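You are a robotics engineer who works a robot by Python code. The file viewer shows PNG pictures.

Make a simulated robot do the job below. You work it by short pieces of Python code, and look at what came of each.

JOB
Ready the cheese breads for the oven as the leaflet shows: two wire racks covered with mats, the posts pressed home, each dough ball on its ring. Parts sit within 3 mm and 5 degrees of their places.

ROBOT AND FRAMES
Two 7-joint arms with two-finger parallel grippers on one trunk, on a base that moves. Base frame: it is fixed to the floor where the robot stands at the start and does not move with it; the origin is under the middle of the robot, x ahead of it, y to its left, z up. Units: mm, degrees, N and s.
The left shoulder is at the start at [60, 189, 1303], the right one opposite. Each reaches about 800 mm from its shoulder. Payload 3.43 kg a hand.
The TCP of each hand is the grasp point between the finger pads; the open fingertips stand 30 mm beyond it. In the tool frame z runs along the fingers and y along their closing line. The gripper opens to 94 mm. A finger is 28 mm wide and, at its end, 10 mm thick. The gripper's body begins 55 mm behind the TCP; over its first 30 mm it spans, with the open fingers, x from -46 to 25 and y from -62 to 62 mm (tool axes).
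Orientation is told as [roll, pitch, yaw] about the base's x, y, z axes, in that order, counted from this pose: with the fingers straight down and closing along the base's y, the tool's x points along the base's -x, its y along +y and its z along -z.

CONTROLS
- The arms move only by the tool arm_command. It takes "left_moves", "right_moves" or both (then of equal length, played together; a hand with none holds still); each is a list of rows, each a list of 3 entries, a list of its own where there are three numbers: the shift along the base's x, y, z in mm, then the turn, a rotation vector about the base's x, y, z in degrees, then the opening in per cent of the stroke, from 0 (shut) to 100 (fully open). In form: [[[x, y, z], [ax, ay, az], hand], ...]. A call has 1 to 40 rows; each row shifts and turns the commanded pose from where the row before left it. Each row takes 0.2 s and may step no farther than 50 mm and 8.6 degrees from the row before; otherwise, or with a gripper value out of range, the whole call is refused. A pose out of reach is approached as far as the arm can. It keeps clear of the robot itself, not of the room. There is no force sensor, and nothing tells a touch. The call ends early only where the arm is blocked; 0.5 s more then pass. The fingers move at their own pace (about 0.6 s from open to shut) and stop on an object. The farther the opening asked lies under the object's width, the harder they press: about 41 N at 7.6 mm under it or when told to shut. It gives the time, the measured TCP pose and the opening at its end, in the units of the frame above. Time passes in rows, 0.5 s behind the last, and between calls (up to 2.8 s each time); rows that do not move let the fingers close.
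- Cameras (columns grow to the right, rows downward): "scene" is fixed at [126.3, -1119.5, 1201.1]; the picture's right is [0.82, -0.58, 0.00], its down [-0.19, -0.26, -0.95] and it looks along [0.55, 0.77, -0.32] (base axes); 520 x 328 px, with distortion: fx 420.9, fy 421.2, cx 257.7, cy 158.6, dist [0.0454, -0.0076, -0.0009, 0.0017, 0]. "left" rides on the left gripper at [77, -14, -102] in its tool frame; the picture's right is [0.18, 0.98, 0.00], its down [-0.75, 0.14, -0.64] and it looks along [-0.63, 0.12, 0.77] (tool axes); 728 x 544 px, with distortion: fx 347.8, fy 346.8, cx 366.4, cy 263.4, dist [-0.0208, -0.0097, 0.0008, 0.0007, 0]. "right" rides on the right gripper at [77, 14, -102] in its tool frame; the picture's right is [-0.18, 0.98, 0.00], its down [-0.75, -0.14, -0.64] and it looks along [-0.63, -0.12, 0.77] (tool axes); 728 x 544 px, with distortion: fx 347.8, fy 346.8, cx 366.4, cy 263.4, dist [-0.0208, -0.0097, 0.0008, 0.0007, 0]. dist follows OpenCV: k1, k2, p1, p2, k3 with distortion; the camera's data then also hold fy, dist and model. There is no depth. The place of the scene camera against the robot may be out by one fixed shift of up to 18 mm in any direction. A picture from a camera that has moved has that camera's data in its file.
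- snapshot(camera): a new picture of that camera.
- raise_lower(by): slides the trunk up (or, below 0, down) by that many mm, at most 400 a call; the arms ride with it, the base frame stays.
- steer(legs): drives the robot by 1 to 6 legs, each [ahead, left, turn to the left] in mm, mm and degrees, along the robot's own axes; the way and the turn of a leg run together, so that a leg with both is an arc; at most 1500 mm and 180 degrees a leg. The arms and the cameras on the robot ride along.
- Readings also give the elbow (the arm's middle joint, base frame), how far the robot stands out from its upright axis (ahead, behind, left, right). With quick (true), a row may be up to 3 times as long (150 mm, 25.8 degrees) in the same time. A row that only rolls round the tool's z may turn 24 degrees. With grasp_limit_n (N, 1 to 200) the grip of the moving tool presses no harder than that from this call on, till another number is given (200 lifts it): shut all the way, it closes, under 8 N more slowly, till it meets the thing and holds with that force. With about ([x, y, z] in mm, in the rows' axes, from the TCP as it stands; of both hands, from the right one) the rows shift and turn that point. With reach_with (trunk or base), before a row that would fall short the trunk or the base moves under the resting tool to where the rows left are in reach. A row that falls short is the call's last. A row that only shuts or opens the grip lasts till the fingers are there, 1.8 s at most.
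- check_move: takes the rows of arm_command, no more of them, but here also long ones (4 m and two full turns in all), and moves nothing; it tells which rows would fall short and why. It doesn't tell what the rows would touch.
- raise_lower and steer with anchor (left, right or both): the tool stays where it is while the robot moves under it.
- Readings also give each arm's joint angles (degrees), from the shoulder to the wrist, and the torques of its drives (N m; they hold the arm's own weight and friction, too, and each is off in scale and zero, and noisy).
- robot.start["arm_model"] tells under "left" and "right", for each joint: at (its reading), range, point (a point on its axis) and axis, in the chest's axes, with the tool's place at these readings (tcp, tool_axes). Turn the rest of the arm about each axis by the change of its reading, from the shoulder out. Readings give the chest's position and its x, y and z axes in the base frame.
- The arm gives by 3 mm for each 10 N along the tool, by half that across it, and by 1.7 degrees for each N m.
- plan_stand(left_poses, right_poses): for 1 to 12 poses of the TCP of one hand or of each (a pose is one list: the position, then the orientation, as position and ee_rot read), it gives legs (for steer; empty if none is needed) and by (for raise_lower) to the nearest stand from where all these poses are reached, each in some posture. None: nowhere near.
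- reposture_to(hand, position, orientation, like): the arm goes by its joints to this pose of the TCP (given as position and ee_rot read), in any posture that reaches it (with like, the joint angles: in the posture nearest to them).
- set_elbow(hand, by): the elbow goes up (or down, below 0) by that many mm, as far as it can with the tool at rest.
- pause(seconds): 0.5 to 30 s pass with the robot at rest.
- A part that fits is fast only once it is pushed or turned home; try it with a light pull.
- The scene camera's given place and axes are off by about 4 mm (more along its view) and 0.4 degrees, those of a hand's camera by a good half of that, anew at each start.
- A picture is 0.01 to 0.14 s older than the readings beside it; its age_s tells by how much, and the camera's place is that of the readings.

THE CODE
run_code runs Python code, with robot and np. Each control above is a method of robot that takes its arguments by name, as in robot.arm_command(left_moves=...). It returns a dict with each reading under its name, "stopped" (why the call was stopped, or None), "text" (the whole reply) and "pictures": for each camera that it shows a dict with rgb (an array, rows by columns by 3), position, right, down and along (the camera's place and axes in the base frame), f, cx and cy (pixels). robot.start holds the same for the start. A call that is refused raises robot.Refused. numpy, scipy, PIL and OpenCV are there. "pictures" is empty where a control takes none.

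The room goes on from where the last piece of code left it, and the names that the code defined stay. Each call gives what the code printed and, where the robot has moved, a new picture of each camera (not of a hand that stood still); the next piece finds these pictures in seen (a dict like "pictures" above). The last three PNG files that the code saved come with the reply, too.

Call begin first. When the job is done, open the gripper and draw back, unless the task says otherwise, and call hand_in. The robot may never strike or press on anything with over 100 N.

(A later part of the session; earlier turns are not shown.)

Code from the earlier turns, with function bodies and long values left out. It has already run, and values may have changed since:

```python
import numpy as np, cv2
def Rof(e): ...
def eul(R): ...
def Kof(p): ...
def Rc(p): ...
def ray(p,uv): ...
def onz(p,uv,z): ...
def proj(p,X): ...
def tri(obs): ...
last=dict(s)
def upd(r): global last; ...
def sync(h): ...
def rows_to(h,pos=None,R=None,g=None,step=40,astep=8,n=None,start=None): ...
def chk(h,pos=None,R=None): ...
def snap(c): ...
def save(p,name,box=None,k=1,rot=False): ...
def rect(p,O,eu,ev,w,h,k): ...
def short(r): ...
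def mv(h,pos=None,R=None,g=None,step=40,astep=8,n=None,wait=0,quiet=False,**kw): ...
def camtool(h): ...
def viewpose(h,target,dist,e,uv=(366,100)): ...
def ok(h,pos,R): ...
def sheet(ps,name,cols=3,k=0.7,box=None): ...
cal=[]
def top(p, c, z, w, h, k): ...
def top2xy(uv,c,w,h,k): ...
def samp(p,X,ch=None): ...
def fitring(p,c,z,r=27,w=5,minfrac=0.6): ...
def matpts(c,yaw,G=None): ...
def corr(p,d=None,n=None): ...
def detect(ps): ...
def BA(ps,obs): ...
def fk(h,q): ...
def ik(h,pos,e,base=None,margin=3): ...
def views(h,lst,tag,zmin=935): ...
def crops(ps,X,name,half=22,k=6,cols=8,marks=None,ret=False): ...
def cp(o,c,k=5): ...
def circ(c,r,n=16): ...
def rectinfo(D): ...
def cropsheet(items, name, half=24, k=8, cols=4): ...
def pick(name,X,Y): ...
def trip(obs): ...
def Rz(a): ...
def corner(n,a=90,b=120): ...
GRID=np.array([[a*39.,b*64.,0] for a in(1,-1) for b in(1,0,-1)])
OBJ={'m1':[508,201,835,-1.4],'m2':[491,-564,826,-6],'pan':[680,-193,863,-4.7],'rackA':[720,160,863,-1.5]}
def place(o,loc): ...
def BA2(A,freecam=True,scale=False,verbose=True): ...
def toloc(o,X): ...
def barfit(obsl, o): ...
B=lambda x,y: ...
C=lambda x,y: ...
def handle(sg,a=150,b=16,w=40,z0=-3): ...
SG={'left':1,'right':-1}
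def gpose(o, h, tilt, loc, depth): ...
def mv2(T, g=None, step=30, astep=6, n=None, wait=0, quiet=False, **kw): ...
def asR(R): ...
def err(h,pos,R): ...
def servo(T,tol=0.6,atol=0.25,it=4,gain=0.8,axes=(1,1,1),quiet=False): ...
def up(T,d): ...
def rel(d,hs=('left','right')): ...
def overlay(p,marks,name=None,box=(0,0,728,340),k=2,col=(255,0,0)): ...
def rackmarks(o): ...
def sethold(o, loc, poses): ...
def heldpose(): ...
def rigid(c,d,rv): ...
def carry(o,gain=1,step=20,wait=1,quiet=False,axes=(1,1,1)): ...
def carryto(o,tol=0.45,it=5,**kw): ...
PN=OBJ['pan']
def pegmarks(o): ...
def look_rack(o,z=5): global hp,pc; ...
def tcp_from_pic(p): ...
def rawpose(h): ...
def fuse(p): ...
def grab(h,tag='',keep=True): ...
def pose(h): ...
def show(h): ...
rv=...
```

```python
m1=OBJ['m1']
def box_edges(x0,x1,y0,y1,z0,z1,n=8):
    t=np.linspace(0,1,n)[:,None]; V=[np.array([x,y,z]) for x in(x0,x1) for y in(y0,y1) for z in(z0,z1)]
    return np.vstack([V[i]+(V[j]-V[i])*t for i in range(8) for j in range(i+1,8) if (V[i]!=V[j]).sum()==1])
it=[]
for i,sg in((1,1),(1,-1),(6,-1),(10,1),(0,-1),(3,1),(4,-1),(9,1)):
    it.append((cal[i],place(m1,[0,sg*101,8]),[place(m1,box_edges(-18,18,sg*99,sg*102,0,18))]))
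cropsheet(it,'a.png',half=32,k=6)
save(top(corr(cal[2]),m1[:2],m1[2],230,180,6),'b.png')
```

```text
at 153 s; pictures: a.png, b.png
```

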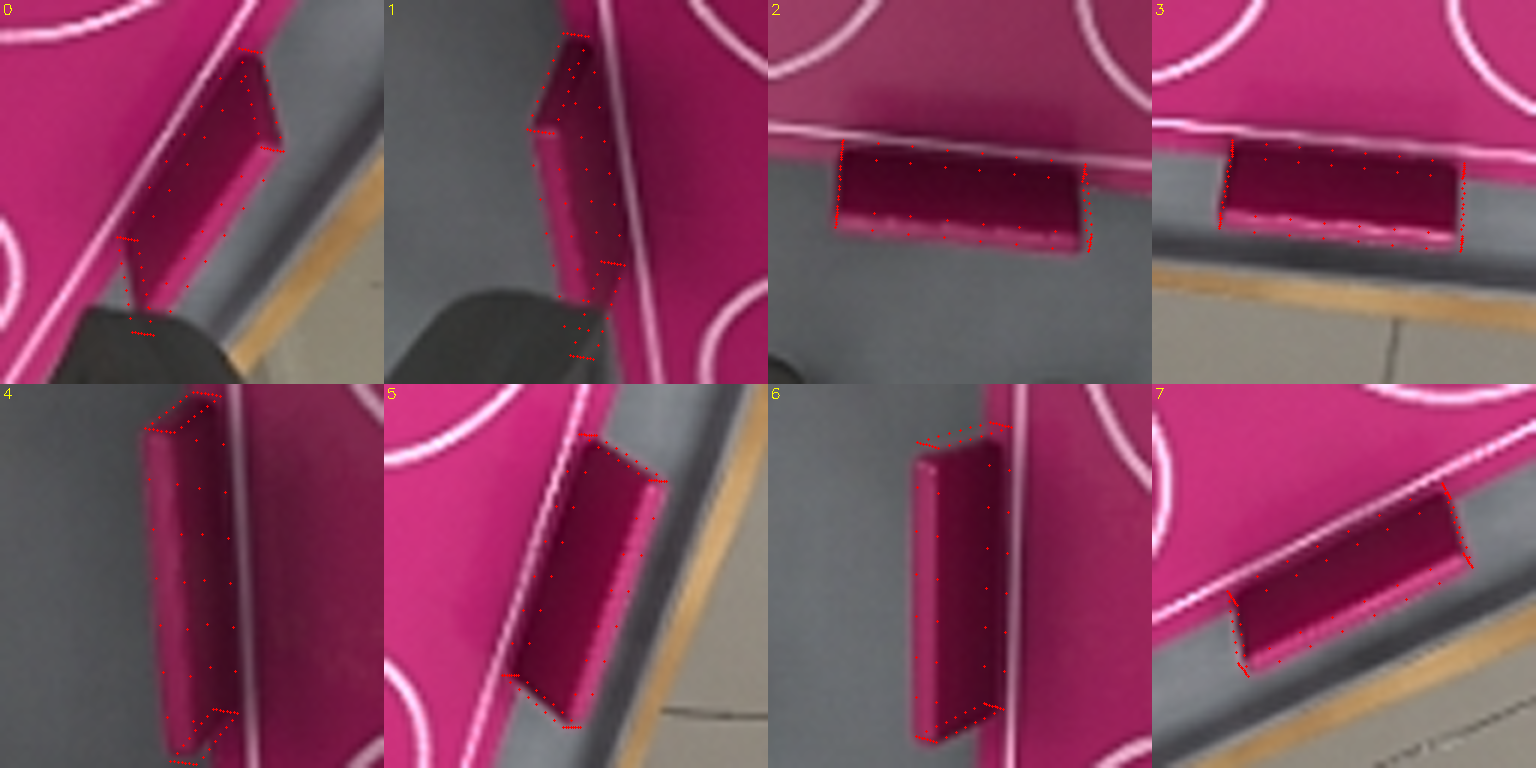

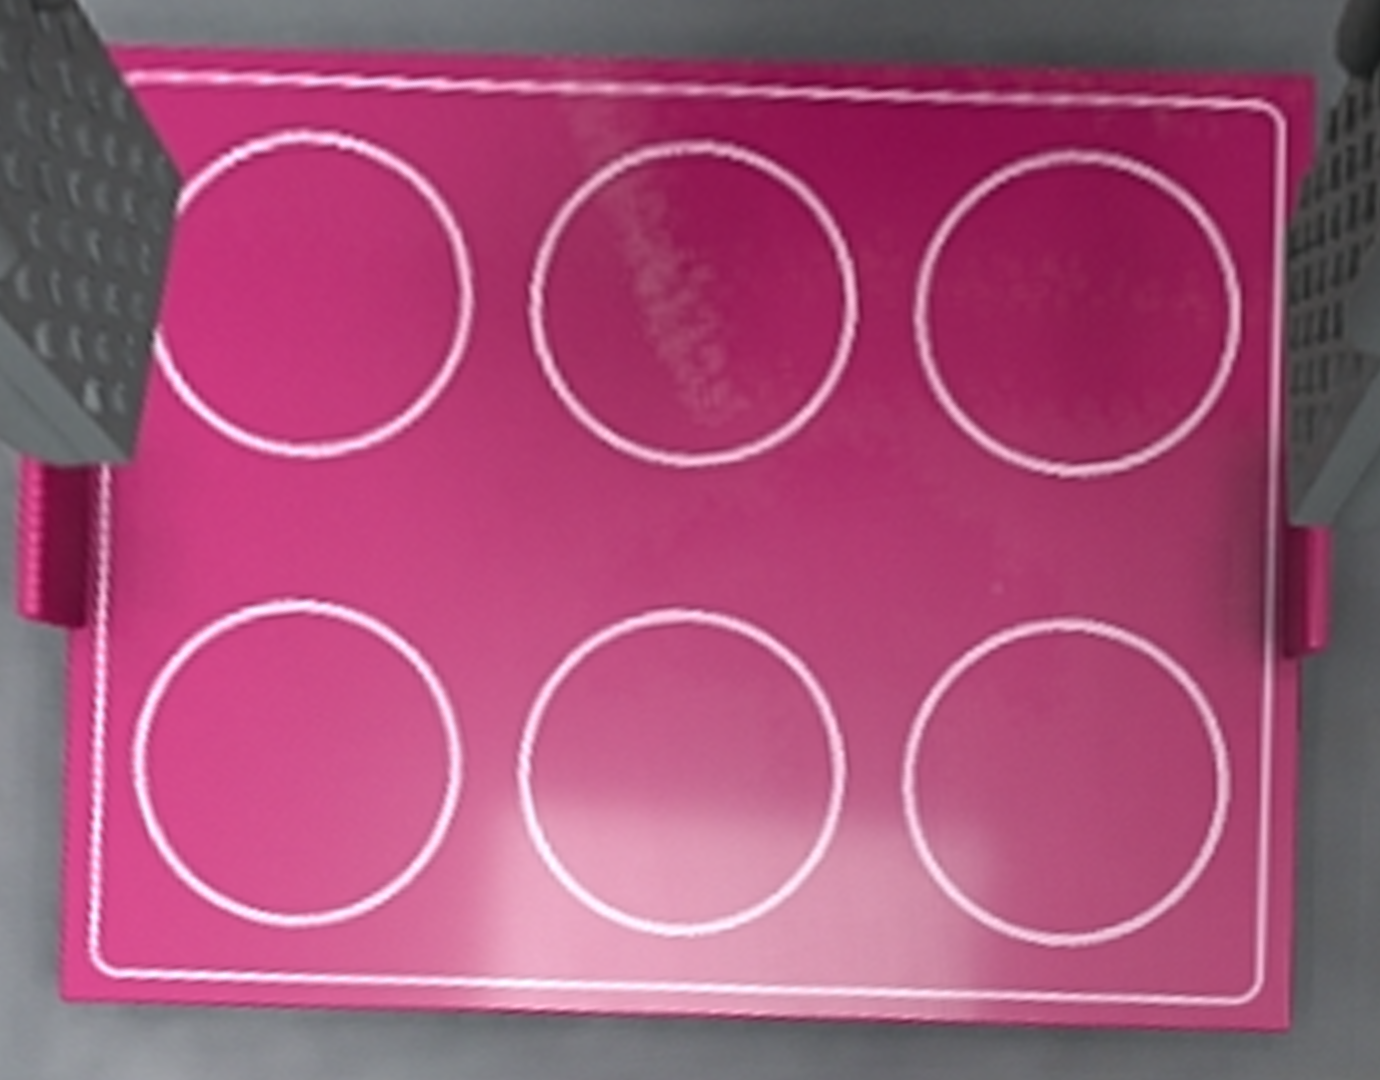

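```python
TB=[0,100.5,11]
def matmarks(o): return [place(o,box_edges(-18,18,sg*99,sg*102,0,18)) for sg in(1,-1)]+[circ(place(o,g),26.3,24) for g in GRID]
GM={h:gpose(m1,h,-10,TB,6.5) for h in SG}
print(GM['left'][0],GM['right'][0])
mv('left',*up(GM,130)['left'],g=22)
if ok('right',*up(GM,130)['right']): mv('right',*up(GM,130)['right'],g=22)
mv2(up(GM,30),wait=1,quiet=True); servo(up(GM,30),gain=0.7,tol=0.7,it=3)
pa={h:grab(h) for h in SG}
sheet([overlay(pa[h],matmarks(m1),box=(100,0,640,300),k=1.45) for h in SG],'a.png',cols=2,k=1)
```

```text
[506.29 301.7  869.35] [501.26 100.77 869.35]
left pos [ 507.34  299.82 1001.8 ] rot [ 0.09 -9.9  -1.55] open 21.2 | cmd [506.29 301.7  999.35]
right pos [498.97  99.06 999.04] rot [-0.05 -9.82 -1.62] open 20.9 | cmd [501.26 100.77 999.35]
left at [506.77 302.83 899.25] err [-0.48 -1.13  0.1 ] [-0.15 -0.06  0.09] open 21.2 n 2
right at [500.78 100.92 899.03] err [ 0.48 -0.16  0.32] [-0.1   0.14 -0.2 ] open 20.9 n 2
at 160 s; pictures: scene, right, left, a.png
```

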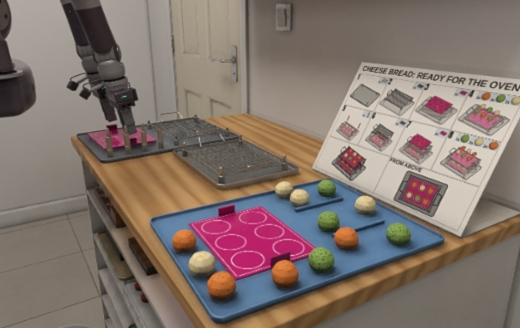

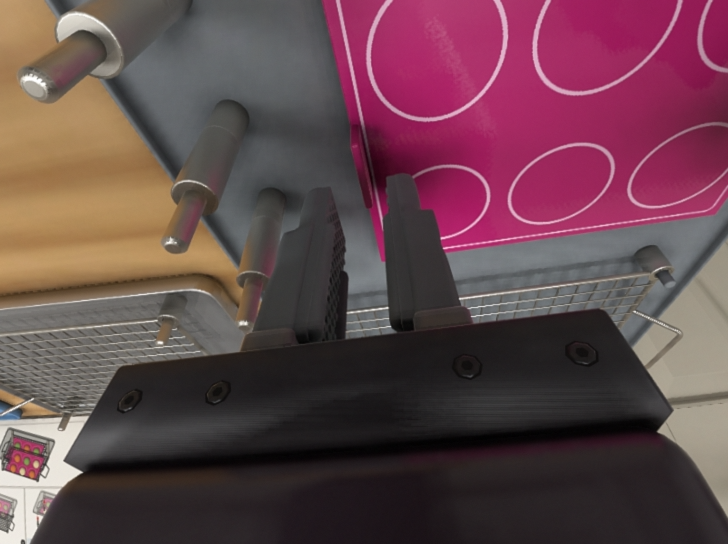

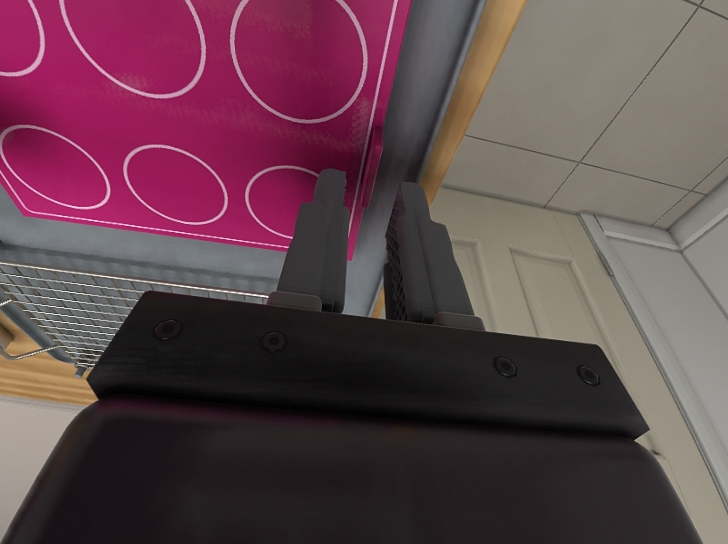

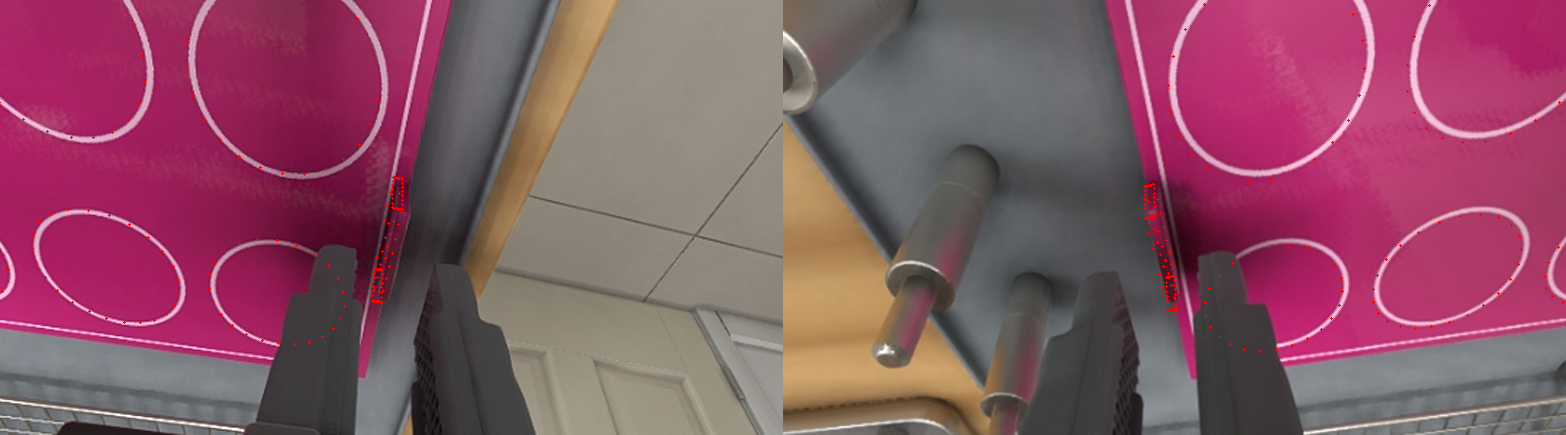

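```python
T0=[tri([(corr(pa['right']),(177,245)),(corr(cal[1]),(640-1235/2.4,330-410/2.4))])]
print(T0)
print(tri([(corr(pa['right']),(34,86)),(corr(cal[1]),(640-1343/2.4,330-594/2.4))]))
print(tri([(corr(pa['right']),(245,326)),(corr(cal[1]),(640-1162/2.4,330-285/2.4))]))
print(tri([(corr(pa['right']),(177,245)),(corr(cal[1]),(640-1162/2.4,330-285/2.4))]))
print(tri([(corr(pa['right']),(34,86)),(corr(cal[1]),(640-1235/2.4,330-410/2.4))]))
```

```text
[(array([470.24,  52.49, 912.3 ]), [array([-0.5,  0.5]), array([ 0.3, -0.2])])]
(array([423.78,  51.87, 911.51]), [array([ 0.7, -0.4]), array([-0.3,  0.1])])
(array([530.17,  42.67, 903.76]), [array([1.4, 0.1]), array([-0.9, -0.3])])
(array([401.64, 126.26, 992.86]), [array([ 27.8, -21.4]), array([ 4.6, -2.3])])
(array([413.75,  99.67, 963.69]), [array([-14.,   8.]), array([ 2.2, -0.9])])
at 160 s; pictures: none, as the robot has not moved
```

```python
save(cal[6],'a.png',box=(200,220,520,340),k=4.8)
save(cal[8],'b.png',box=(280,10,460,260),k=4)
```

```text
at 160 s; pictures: a.png, b.png
```

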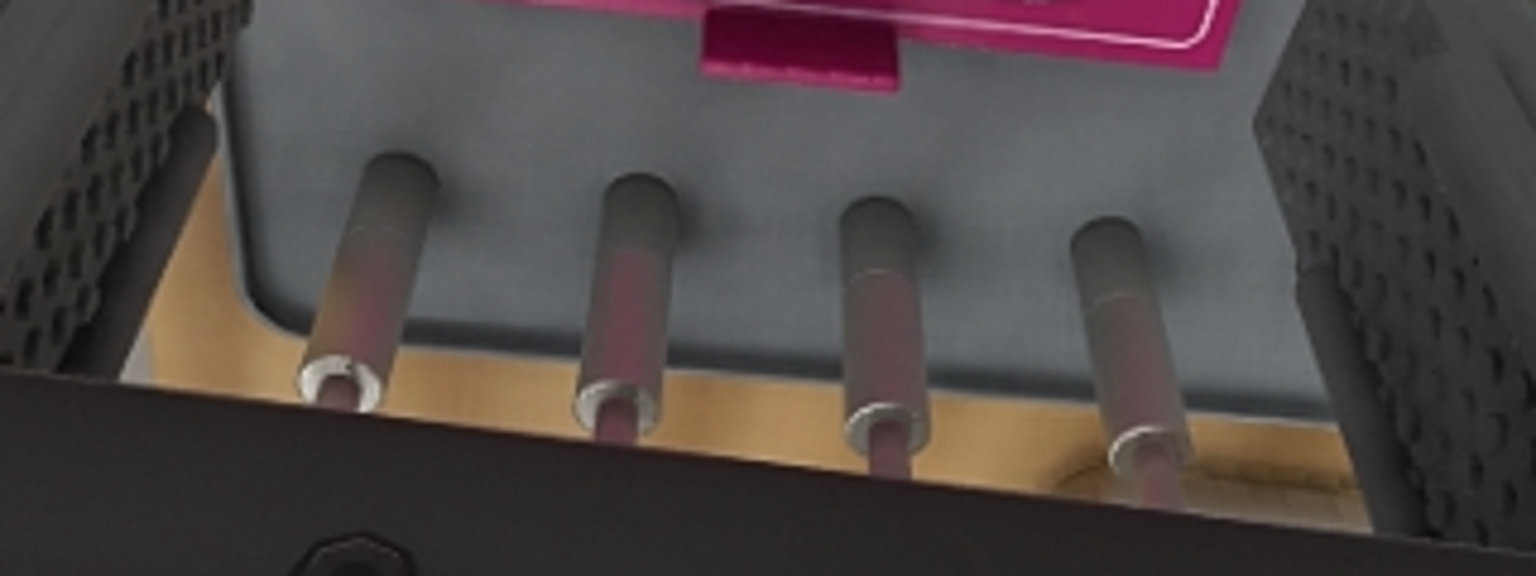

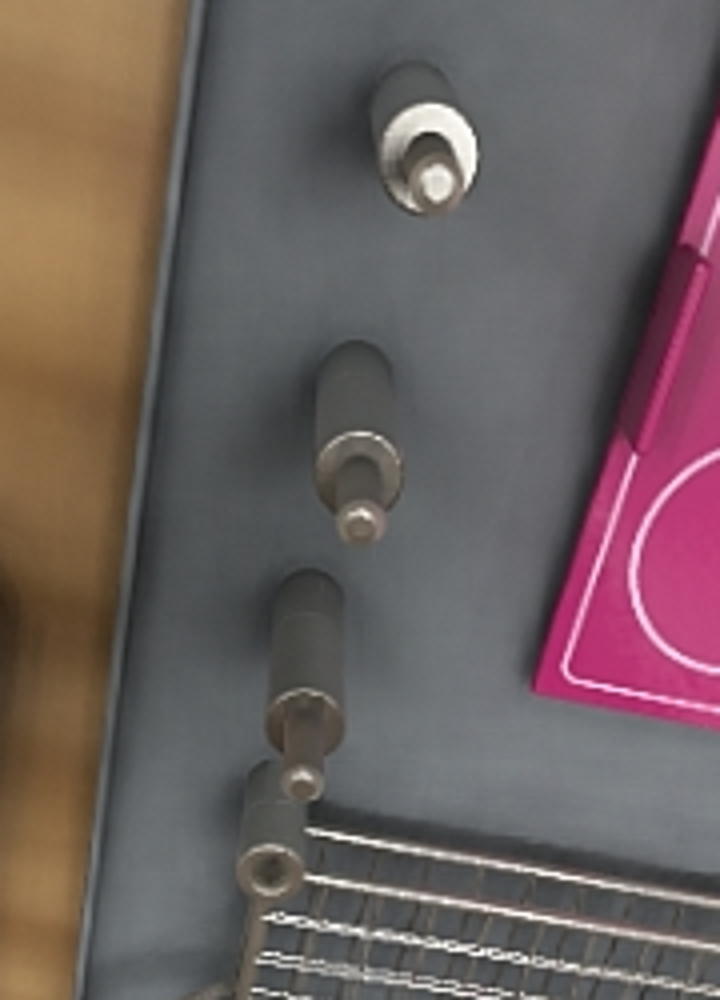

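```python
A_=lambda x,y:(200+(x+.5)/4.8-.5,220+(y+.5)/4.8-.5)
B_=lambda x,y:(280+(x+.5)/4-.5,10+(y+.5)/4-.5)
for a,b in [((618,408),(430,160)),((888,431),(359,474)),((1149,454),(305,724))]:
    print('shoulder',trip([(cal[6],A_(*a)),(cal[8],B_(*b))]))
print('first',onz(corr(cal[6]),A_(340,386),884))
for a,b in [((34,86),(435,183)),((177,245),(360,524)),((245,326),(301,781))]:
    print('tip',trip([(pa['right'],a),(cal[8],B_(*b))]))
print(onz(corr(cal[6]),[A_(400,180),A_(641,200),A_(877,224),A_(1106,243)],824.5))
```

```text
shoulder (array([476.5 ,  45.45, 884.52]), [array([0., 0.]), array([ 0., -0.])])
shoulder (array([526.1 ,  43.85, 884.38]), [array([-0.1, -0. ]), array([-0. ,  0.2])])
shoulder (array([575.56,  42.62, 885.  ]), [array([0.2, 0.1]), array([ 0.1, -0.2])])
first [426.32  45.94 884.  ]
tip (array([450.94,  43.47, 904.98]), [array([77.3, 96.8]), array([  7.7, -54.2])])
tip (array([511.52,  35.8 , 892.04]), [array([38.9, 37.1]), array([ -8. , -32.6])])
tip (array([570.1 ,  33.2 , 891.48]), [array([23.2, 18.3]), array([-10.1, -18.7])])
[[426.28  45.86 824.5 ]
 [476.37  45.11 824.5 ]
 [526.44  43.15 824.5 ]
 [575.98  42.42 824.5 ]]
at 160 s; pictures: none, as the robot has not moved
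```

```python
POST=[np.array(v) for v in([426.3,46,884.5],[476.5,45.3,884.5],[526.2,43.8,884.5],[575.7,42.5,884.5])]
for P,b in zip(POST[1:],[(435,183),(360,524),(301,781)]):
    print([ (z,np.round(onz(corr(cal[8]),B_(*b),z)[:2]-P[:2],1).tolist()) for z in(902,904.5,907)])
def postmarks(P): return [circ(P,8),circ(P+[0,0,18],4),P+[0,0,20],circ(P-[0,0,60],8)]
overlay(pa['right'],sum([postmarks(P) for P in POST],[]),'a.png',box=(0,0,400,350),k=3.4)
```

```text
[(902, [0.5, 0.1]), (904.5, [0.2, -0.1]), (907, [-0.2, -0.3])]
[(902, [2.1, 0.5]), (904.5, [1.2, 0.3]), (907, [0.3, 0.1])]
[(902, [3.1, 0.2]), (904.5, [1.6, -0.0]), (907, [0.1, -0.2])]
at 160 s; pictures: a.png
```

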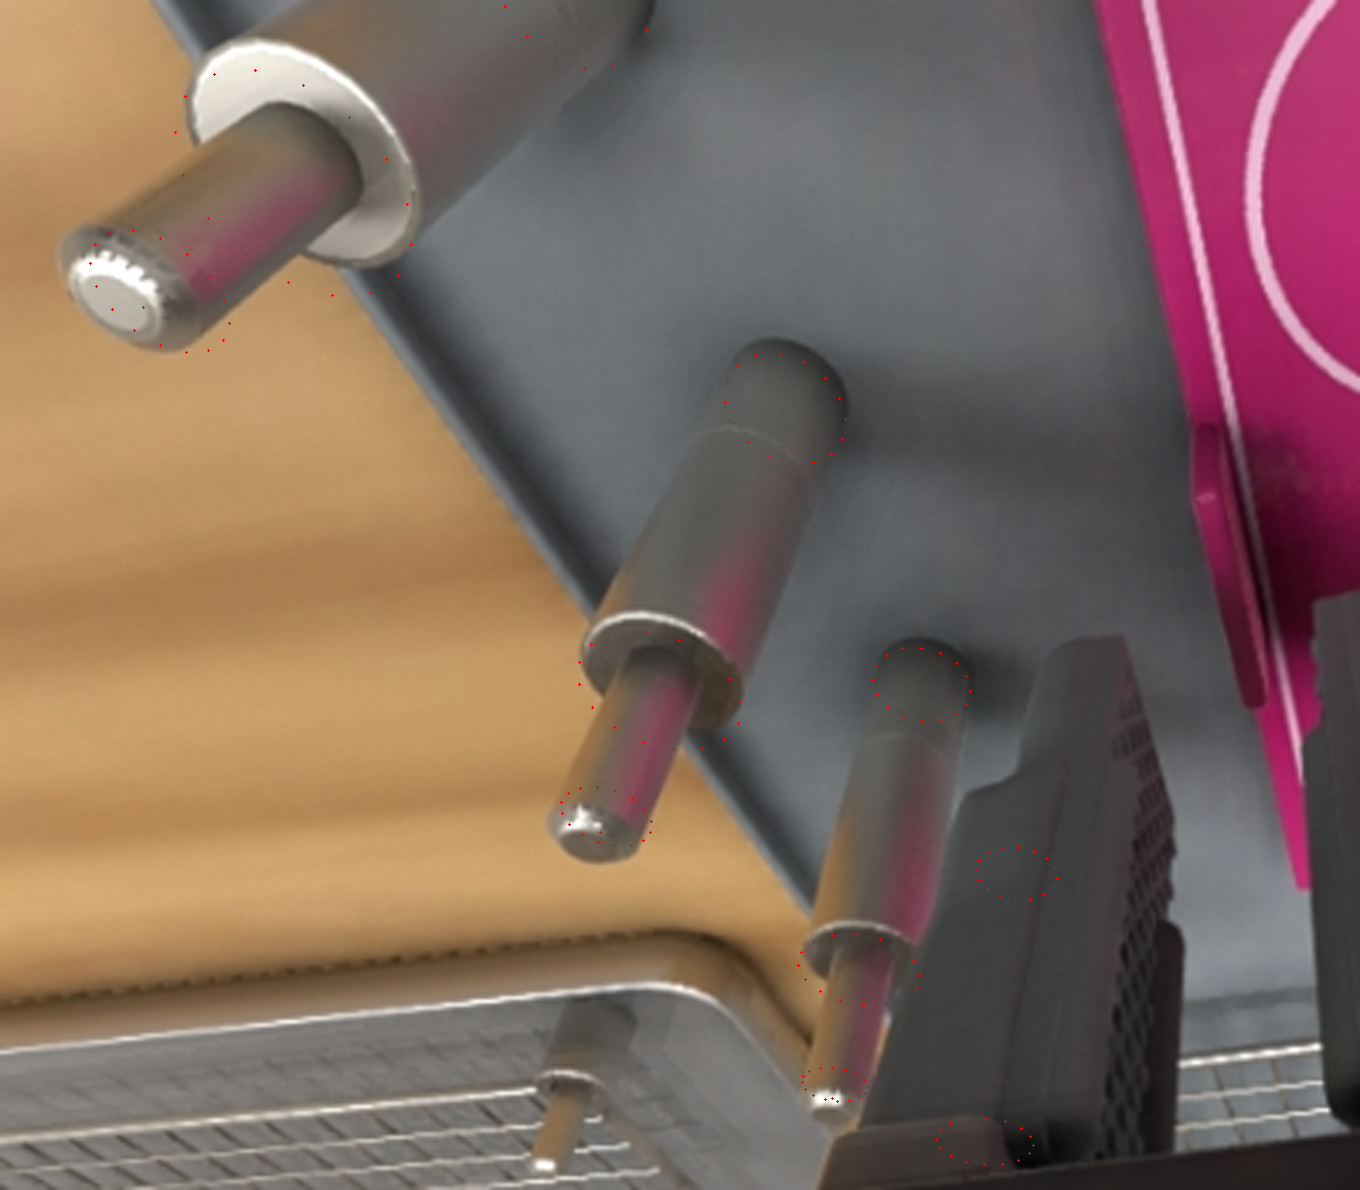

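```python
mv2(rel([0,0,-29]),step=8,wait=1,quiet=True); servo(GM,gain=0.7,tol=0.8,it=3)
pa={h:grab(h) for h in SG}
mv2(rel(0),g=0,n=1,wait=2)
pb={h:grab(h) for h in SG}
sethold(m1,TB,[{h:fuse(pa[h]) for h in SG},{h:fuse(pb[h]) for h in SG}]); print(heldpose())
mv2(rel(15),step=5,wait=1)
pc={h:grab(h) for h in SG}; hp=heldpose(); print(hp,[last[h+'_joint torques'][:4] for h in SG])
sheet([overlay(pb[h],matmarks(m1),box=(0,0,728,330),k=1.08) for h in SG]+[overlay(pc[h],matmarks(hp[0]),box=(0,0,728,330),k=1.08) for h in SG],'a.png',cols=2,k=1)
save(snap('scene'),'b.png',box=(70,100,200,175),k=10)
```

```text
left at [506.12 303.4  869.49] err [ 0.17 -1.69 -0.14] [-0.16 -0.11  0.08] open 21.2 n 2
right at [501.24 102.03 868.13] err [ 0.01 -1.26  1.22] [ 0.14 -0.02 -0.24] open 20.9 n 2
left pos [507.13 303.08 870.04] rot [ 0.09 -9.91 -1.37] open 3.2 | cmd [505.22 304.17 867.86]
right pos [501.56 101.48 869.31] rot [-0.13 -9.94 -1.23] open 3.5 | cmd [503.25 102.41 868.68]
{'left': array([ 0.32,  0.  , 23.85]), 'right': array([-0.  ,  0.  , 22.86]), 'loc': array([  0. , 100.5,  11. ])}
(array([508.21, 202.18, 835.64,  -1.54]), np.float64(-0.08779336930090768), np.float64(201.76669310398034))
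left pos [507.05 303.29 883.14] rot [ 0.05 -9.77 -1.44] open 3.2 | cmd [505.22 304.17 882.86]
right pos [501.57 101.58 883.86] rot [ -0.14 -10.02  -1.39] open 3.5 | cmd [503.25 102.41 883.68]
(array([508.17, 202.32, 849.46,  -1.49]), np.float64(-0.5018327085180948), np.float64(201.86855876829844)) [[0.03, -12.97, -11.45, -3.27], [-0.84, -15.62, -8.56, -3.17]]
at 165 s; pictures: scene, right, left, a.png, b.png
```

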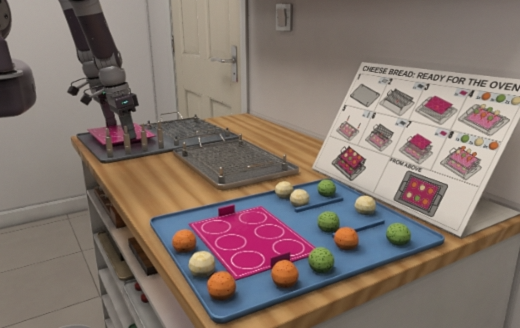

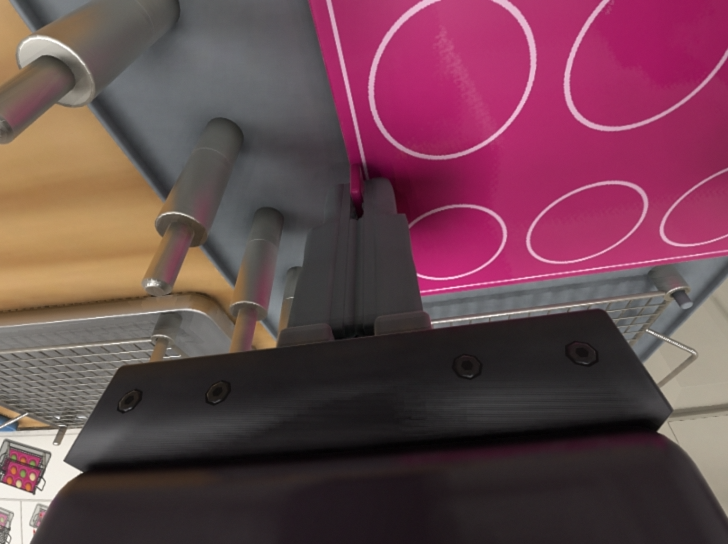

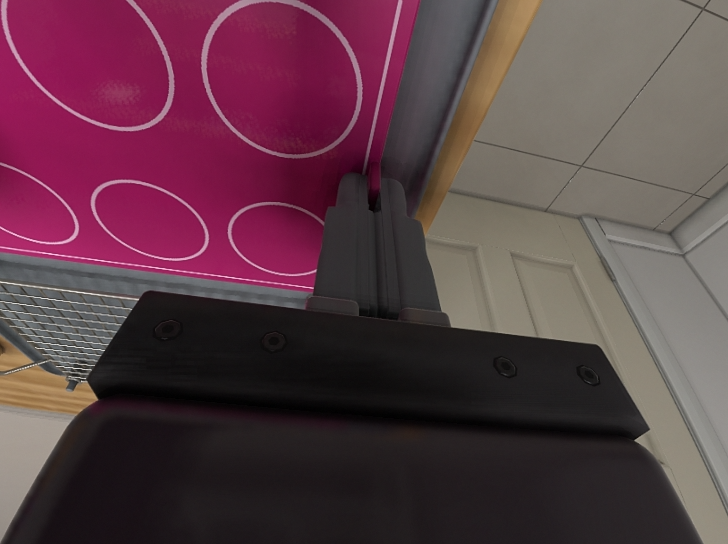

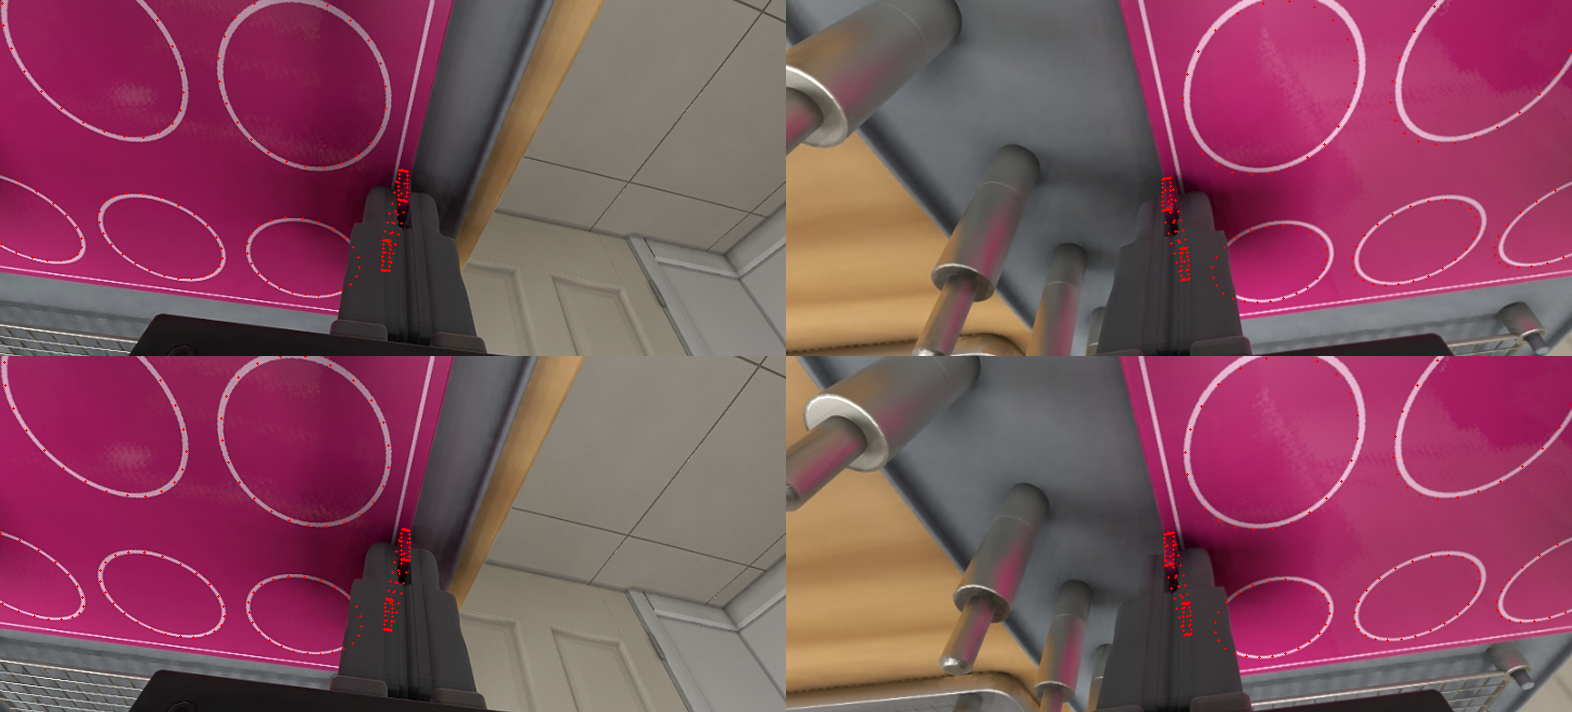

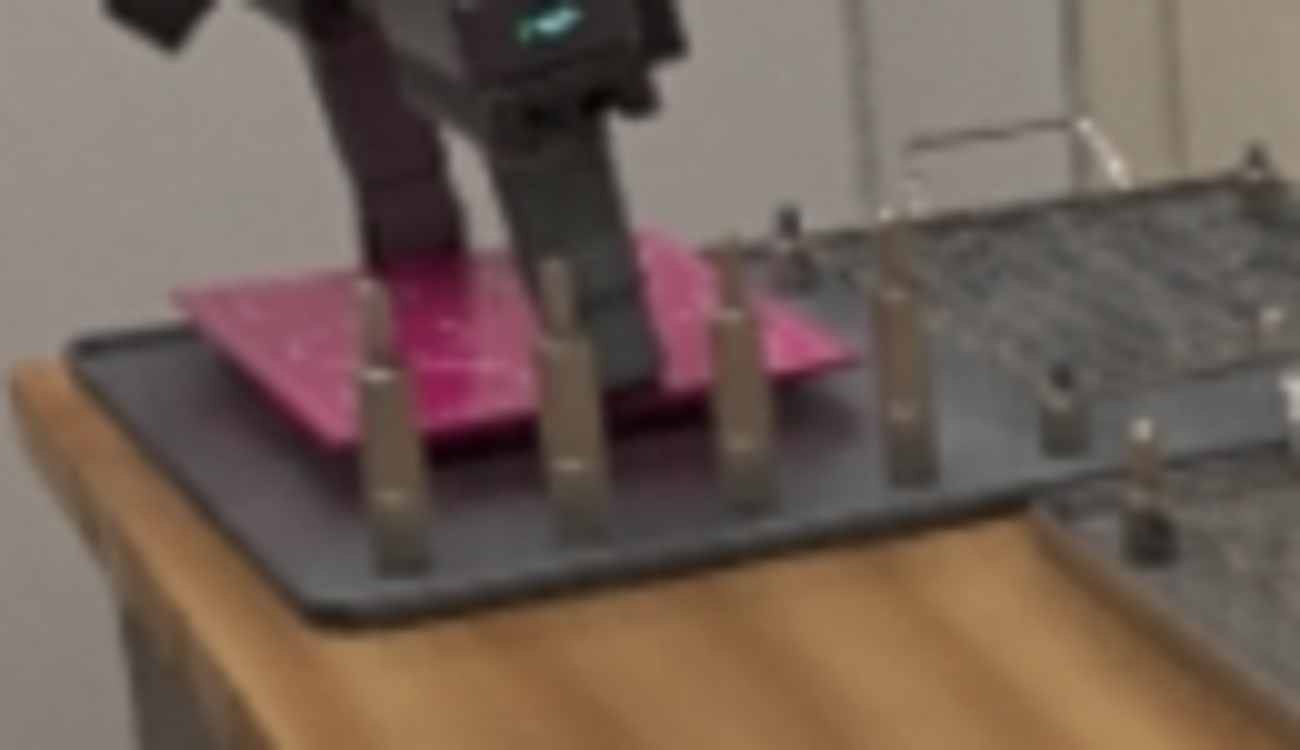

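```python
RK1=np.array([681.5,-193.4,844,-4.8])
carry([515,201,950,-1.5],step=20)
T=rigid(heldpose()[0][:3],np.array([681.5-515,-394,0]),[0,0,-3.3])
rr={h+'_moves':rows_to(h,*T[h],n=16)[0] for h in SG}; t=robot.check_move(**rr)['text']; print(t)
if 'every row' in t:
    carry([681.5,-193.4,950,-4.8],step=27)
    carry(RK1+[0,0,40,0]); carryto(RK1+[0,0,13,0],step=8,tol=0.6)
    pc={h:grab(h) for h in SG}; hp=heldpose()[0]
    sheet([overlay(pc[h],matmarks(hp)+rackmarks(RK1)+pegmarks(PN),box=(0,0,728,340),k=2) for h in SG],'a.png',cols=1,k=1)
```

```text
held [514.05 201.43 950.74  -1.55] err [ 0.95 -0.43 -0.74  0.05] roll 0.53 L 201.5
every row is in reach
held [ 681.56 -195.68  950.78   -4.05] err [-0.06  2.28 -0.78 -0.75] roll -0.16 L 202.5
held [ 681.77 -194.37  883.53   -5.01] err [-0.27  0.97  0.47  0.21] roll 0.41 L 201.0
held [ 680.51 -192.84  855.33   -5.25] err [ 0.99 -0.56  1.67  0.45] roll -0.26 L 201.5
held [ 680.76 -193.17  856.31   -5.05] err [ 0.74 -0.23  0.69  0.25] roll 0.3 L 202.0
held [ 681.73 -193.69  857.11   -5.1 ] err [-0.23  0.29 -0.11  0.3 ] roll 0.01 L 200.9
held [ 682.47 -194.28  857.05   -4.91] err [-0.97  0.88 -0.05  0.11] roll -0.19 L 202.7
held [ 682.06 -193.22  857.28   -4.23] err [-0.56 -0.18 -0.28 -0.57] roll -0.16 L 203.0
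held [ 680.82 -193.53  857.6    -4.85] err [ 0.68  0.13 -0.6   0.05] roll -0.41 L 202.0
at 177 s; pictures: scene, right, left, a.png
```

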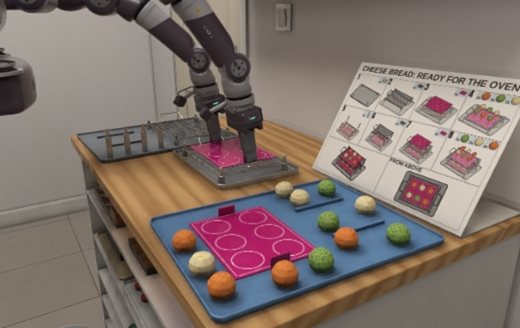

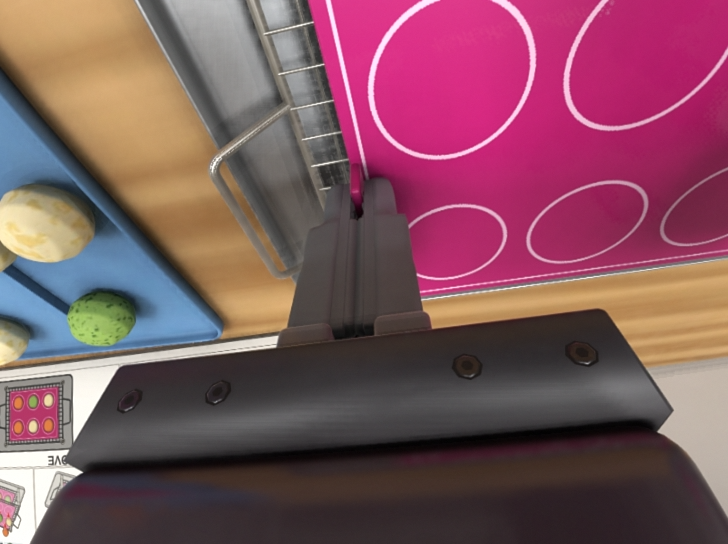

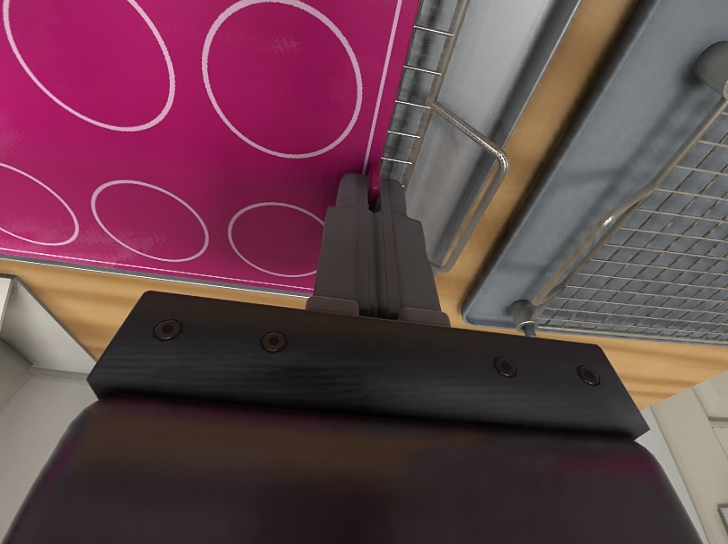

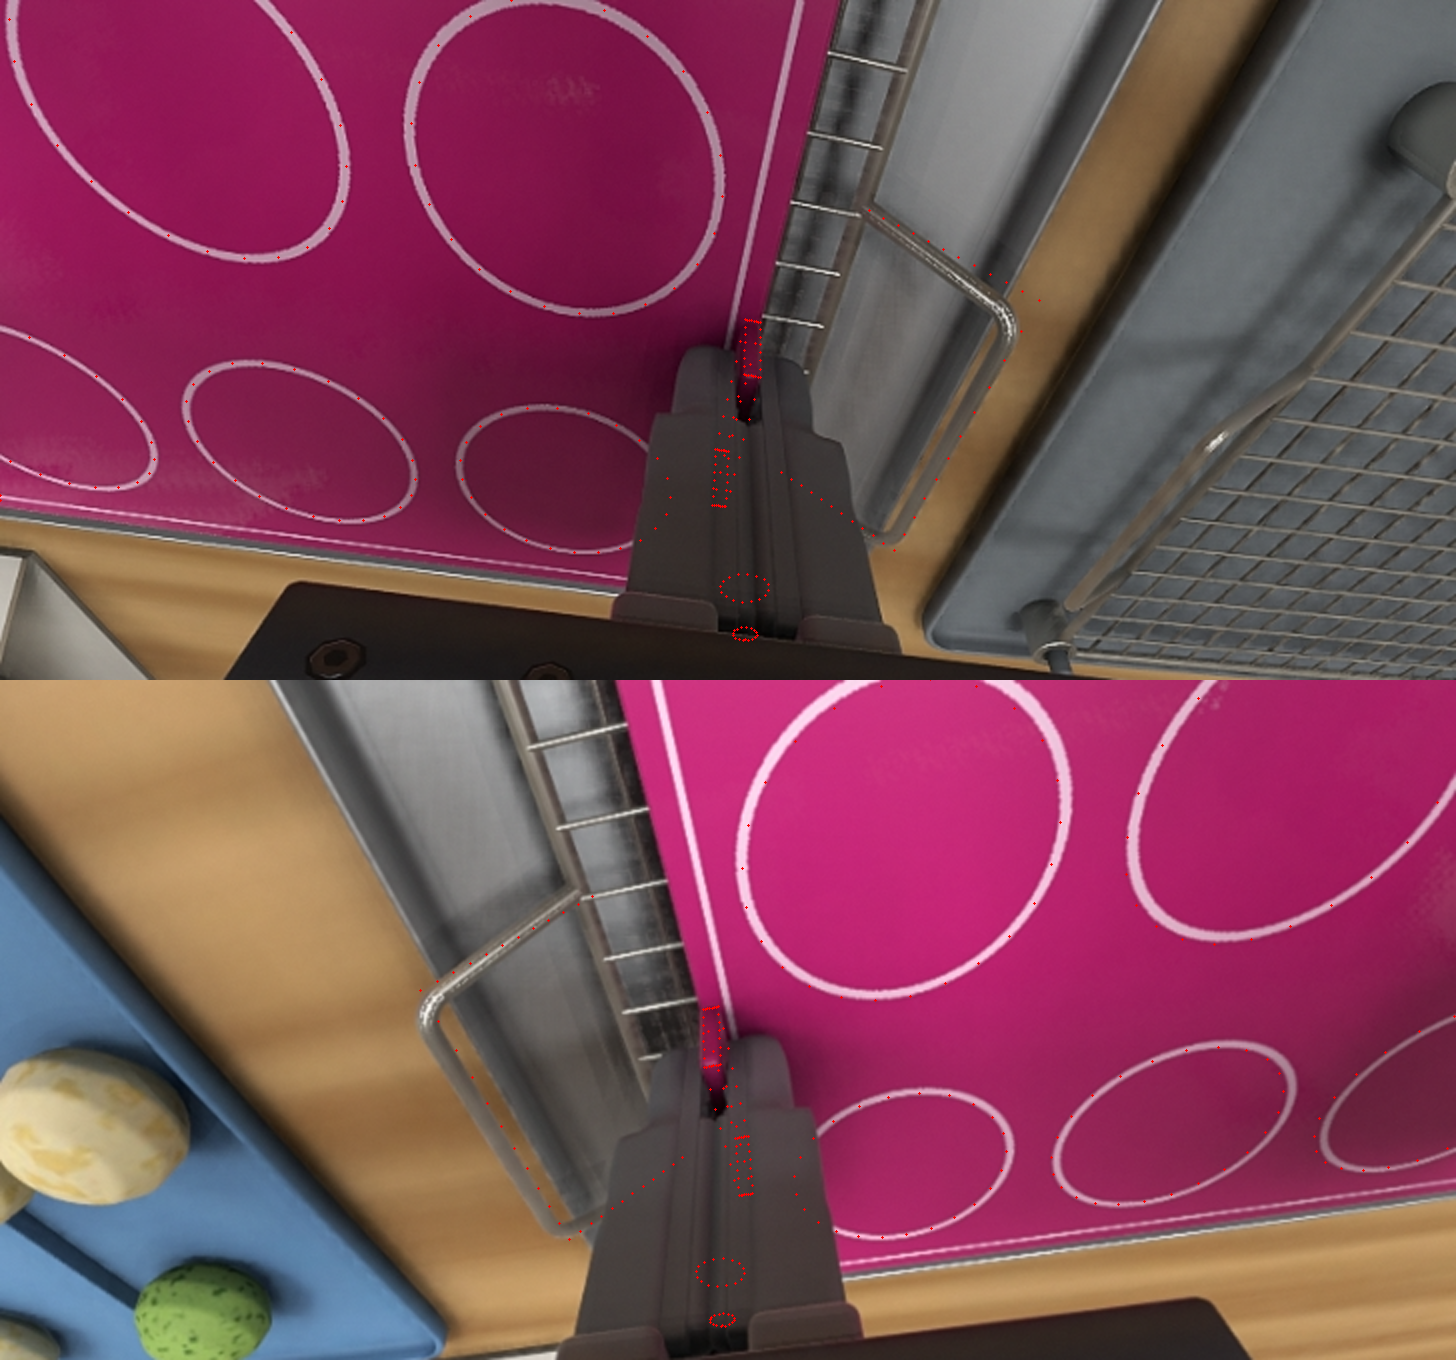

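```python
it=[]
for p,n in((rv[1],'NR'),(rv[2],'NL'),(rv[0],'NR'),(rv[0],'FR'),(rv[1],'FR'),(rv[2],'FL'),(rv[2],'NR'),(rv[1],'NL')):
    it.append((p,place(PN,corner(n))-[0,0,10],rackmarks(RK1)+pegmarks(PN)))
cropsheet(it,'a.png',half=24,k=8)
for h,uvs in(('left',[(970,395),(920,500)]),('right',[(470,1100-680),(530,1190-680)])):
    print(h,toloc(RK1,onz(corr(pc[h]),(np.array(uvs)+.5)/2-.5,864)))
```

```text
left [[-14.38 147.16  20.  ]
 [ 17.83 149.21  20.  ]]
right [[ -11.62 -153.09   20.  ]
 [  17.45 -152.2    20.  ]]
at 177 s; pictures: a.png
```

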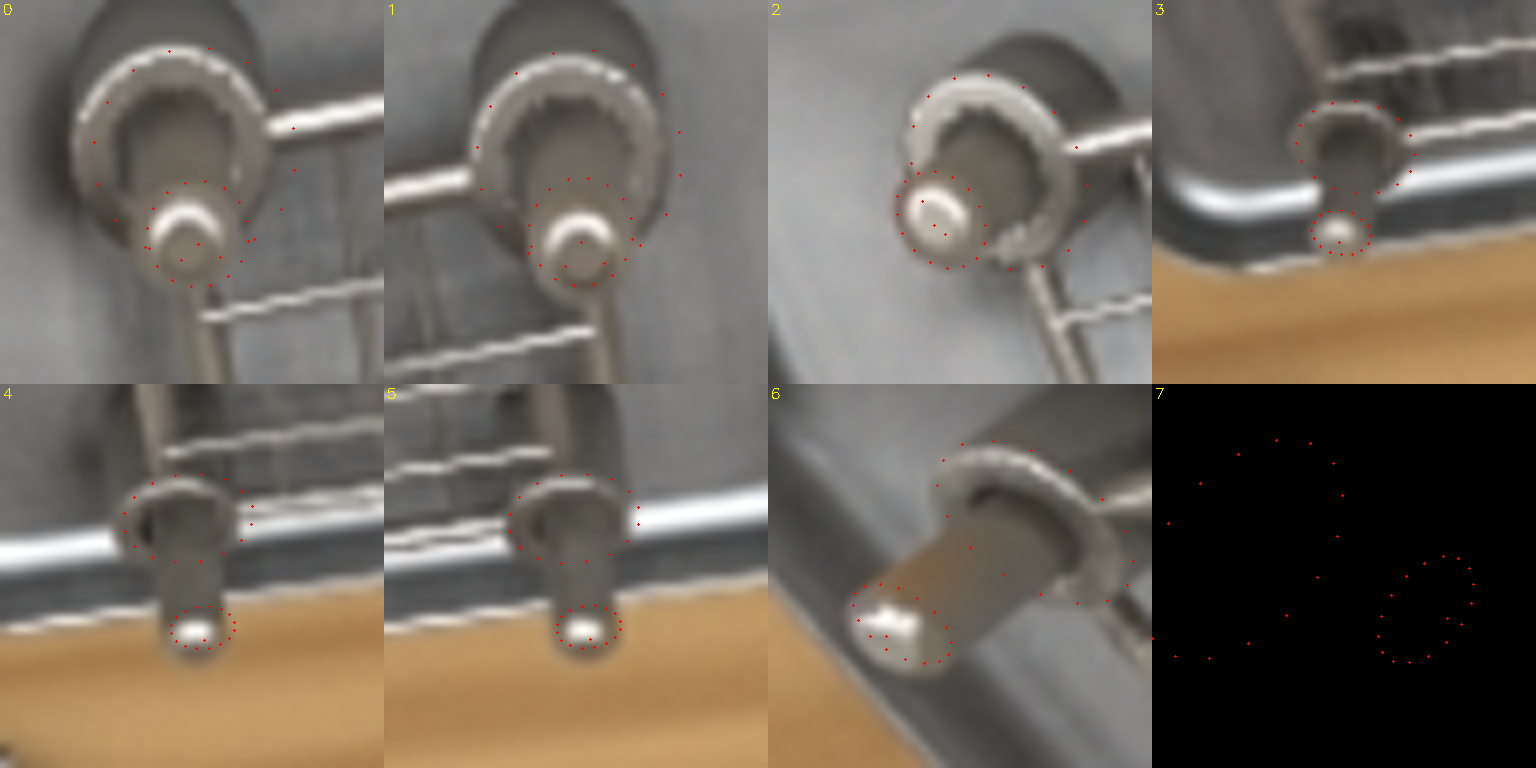

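```python
e,_=carry([681.7,-194.9,851,-4.85],step=4)
for i in range(4):
    if np.abs(e[:2]).max()<0.6 and abs(e[3])<0.35: break
    e,_=carry([681.7,-194.9,851,-4.85],gain=0.5)
for d in (2,2,2,1.5):
    mv2(rel(-d),n=1,wait=1,quiet=True); hp=heldpose(); print(hp,[last[h+'_joint torques'][1:4] for h in SG])
pc={h:grab(h) for h in SG}; hp=heldpose()[0]
sheet([overlay(pc[h],matmarks(hp)+rackmarks(RK1+[0,-1.2,0,0]),box=(0,0,728,340),k=1.08) for h in SG],'a.png',cols=2,k=1)
```

```text
held [ 681.55 -194.62  850.49   -4.76] err [ 0.15 -0.28  0.51 -0.09] roll -0.1 L 202.8
(array([ 682.27, -194.51,  849.2 ,   -5.01]), np.float64(0.39497461769047787), np.float64(203.01580451855276)) [[-22.7, -15.51, -7.08], [-15.56, -9.39, -3.78]]
(array([ 682.05, -194.5 ,  848.24,   -4.56]), np.float64(0.16338443908951006), np.float64(202.00072219421165)) [[-21.63, -15.5, -7.25], [-15.06, -8.83, -3.22]]
(array([ 682.22, -194.56,  847.46,   -4.71]), np.float64(-0.08219634817111698), np.float64(201.44845128192642)) [[-19.56, -12.86, -5.4], [-14.49, -7.72, -3.14]]
(array([ 682.08, -194.27,  847.13,   -4.62]), np.float64(-0.2670789957149379), np.float64(201.9707753905831)) [[-17.32, -12.34, -5.48], [-12.65, -6.35, -2.08]]
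at 180 s; pictures: scene, right, left, a.png
```

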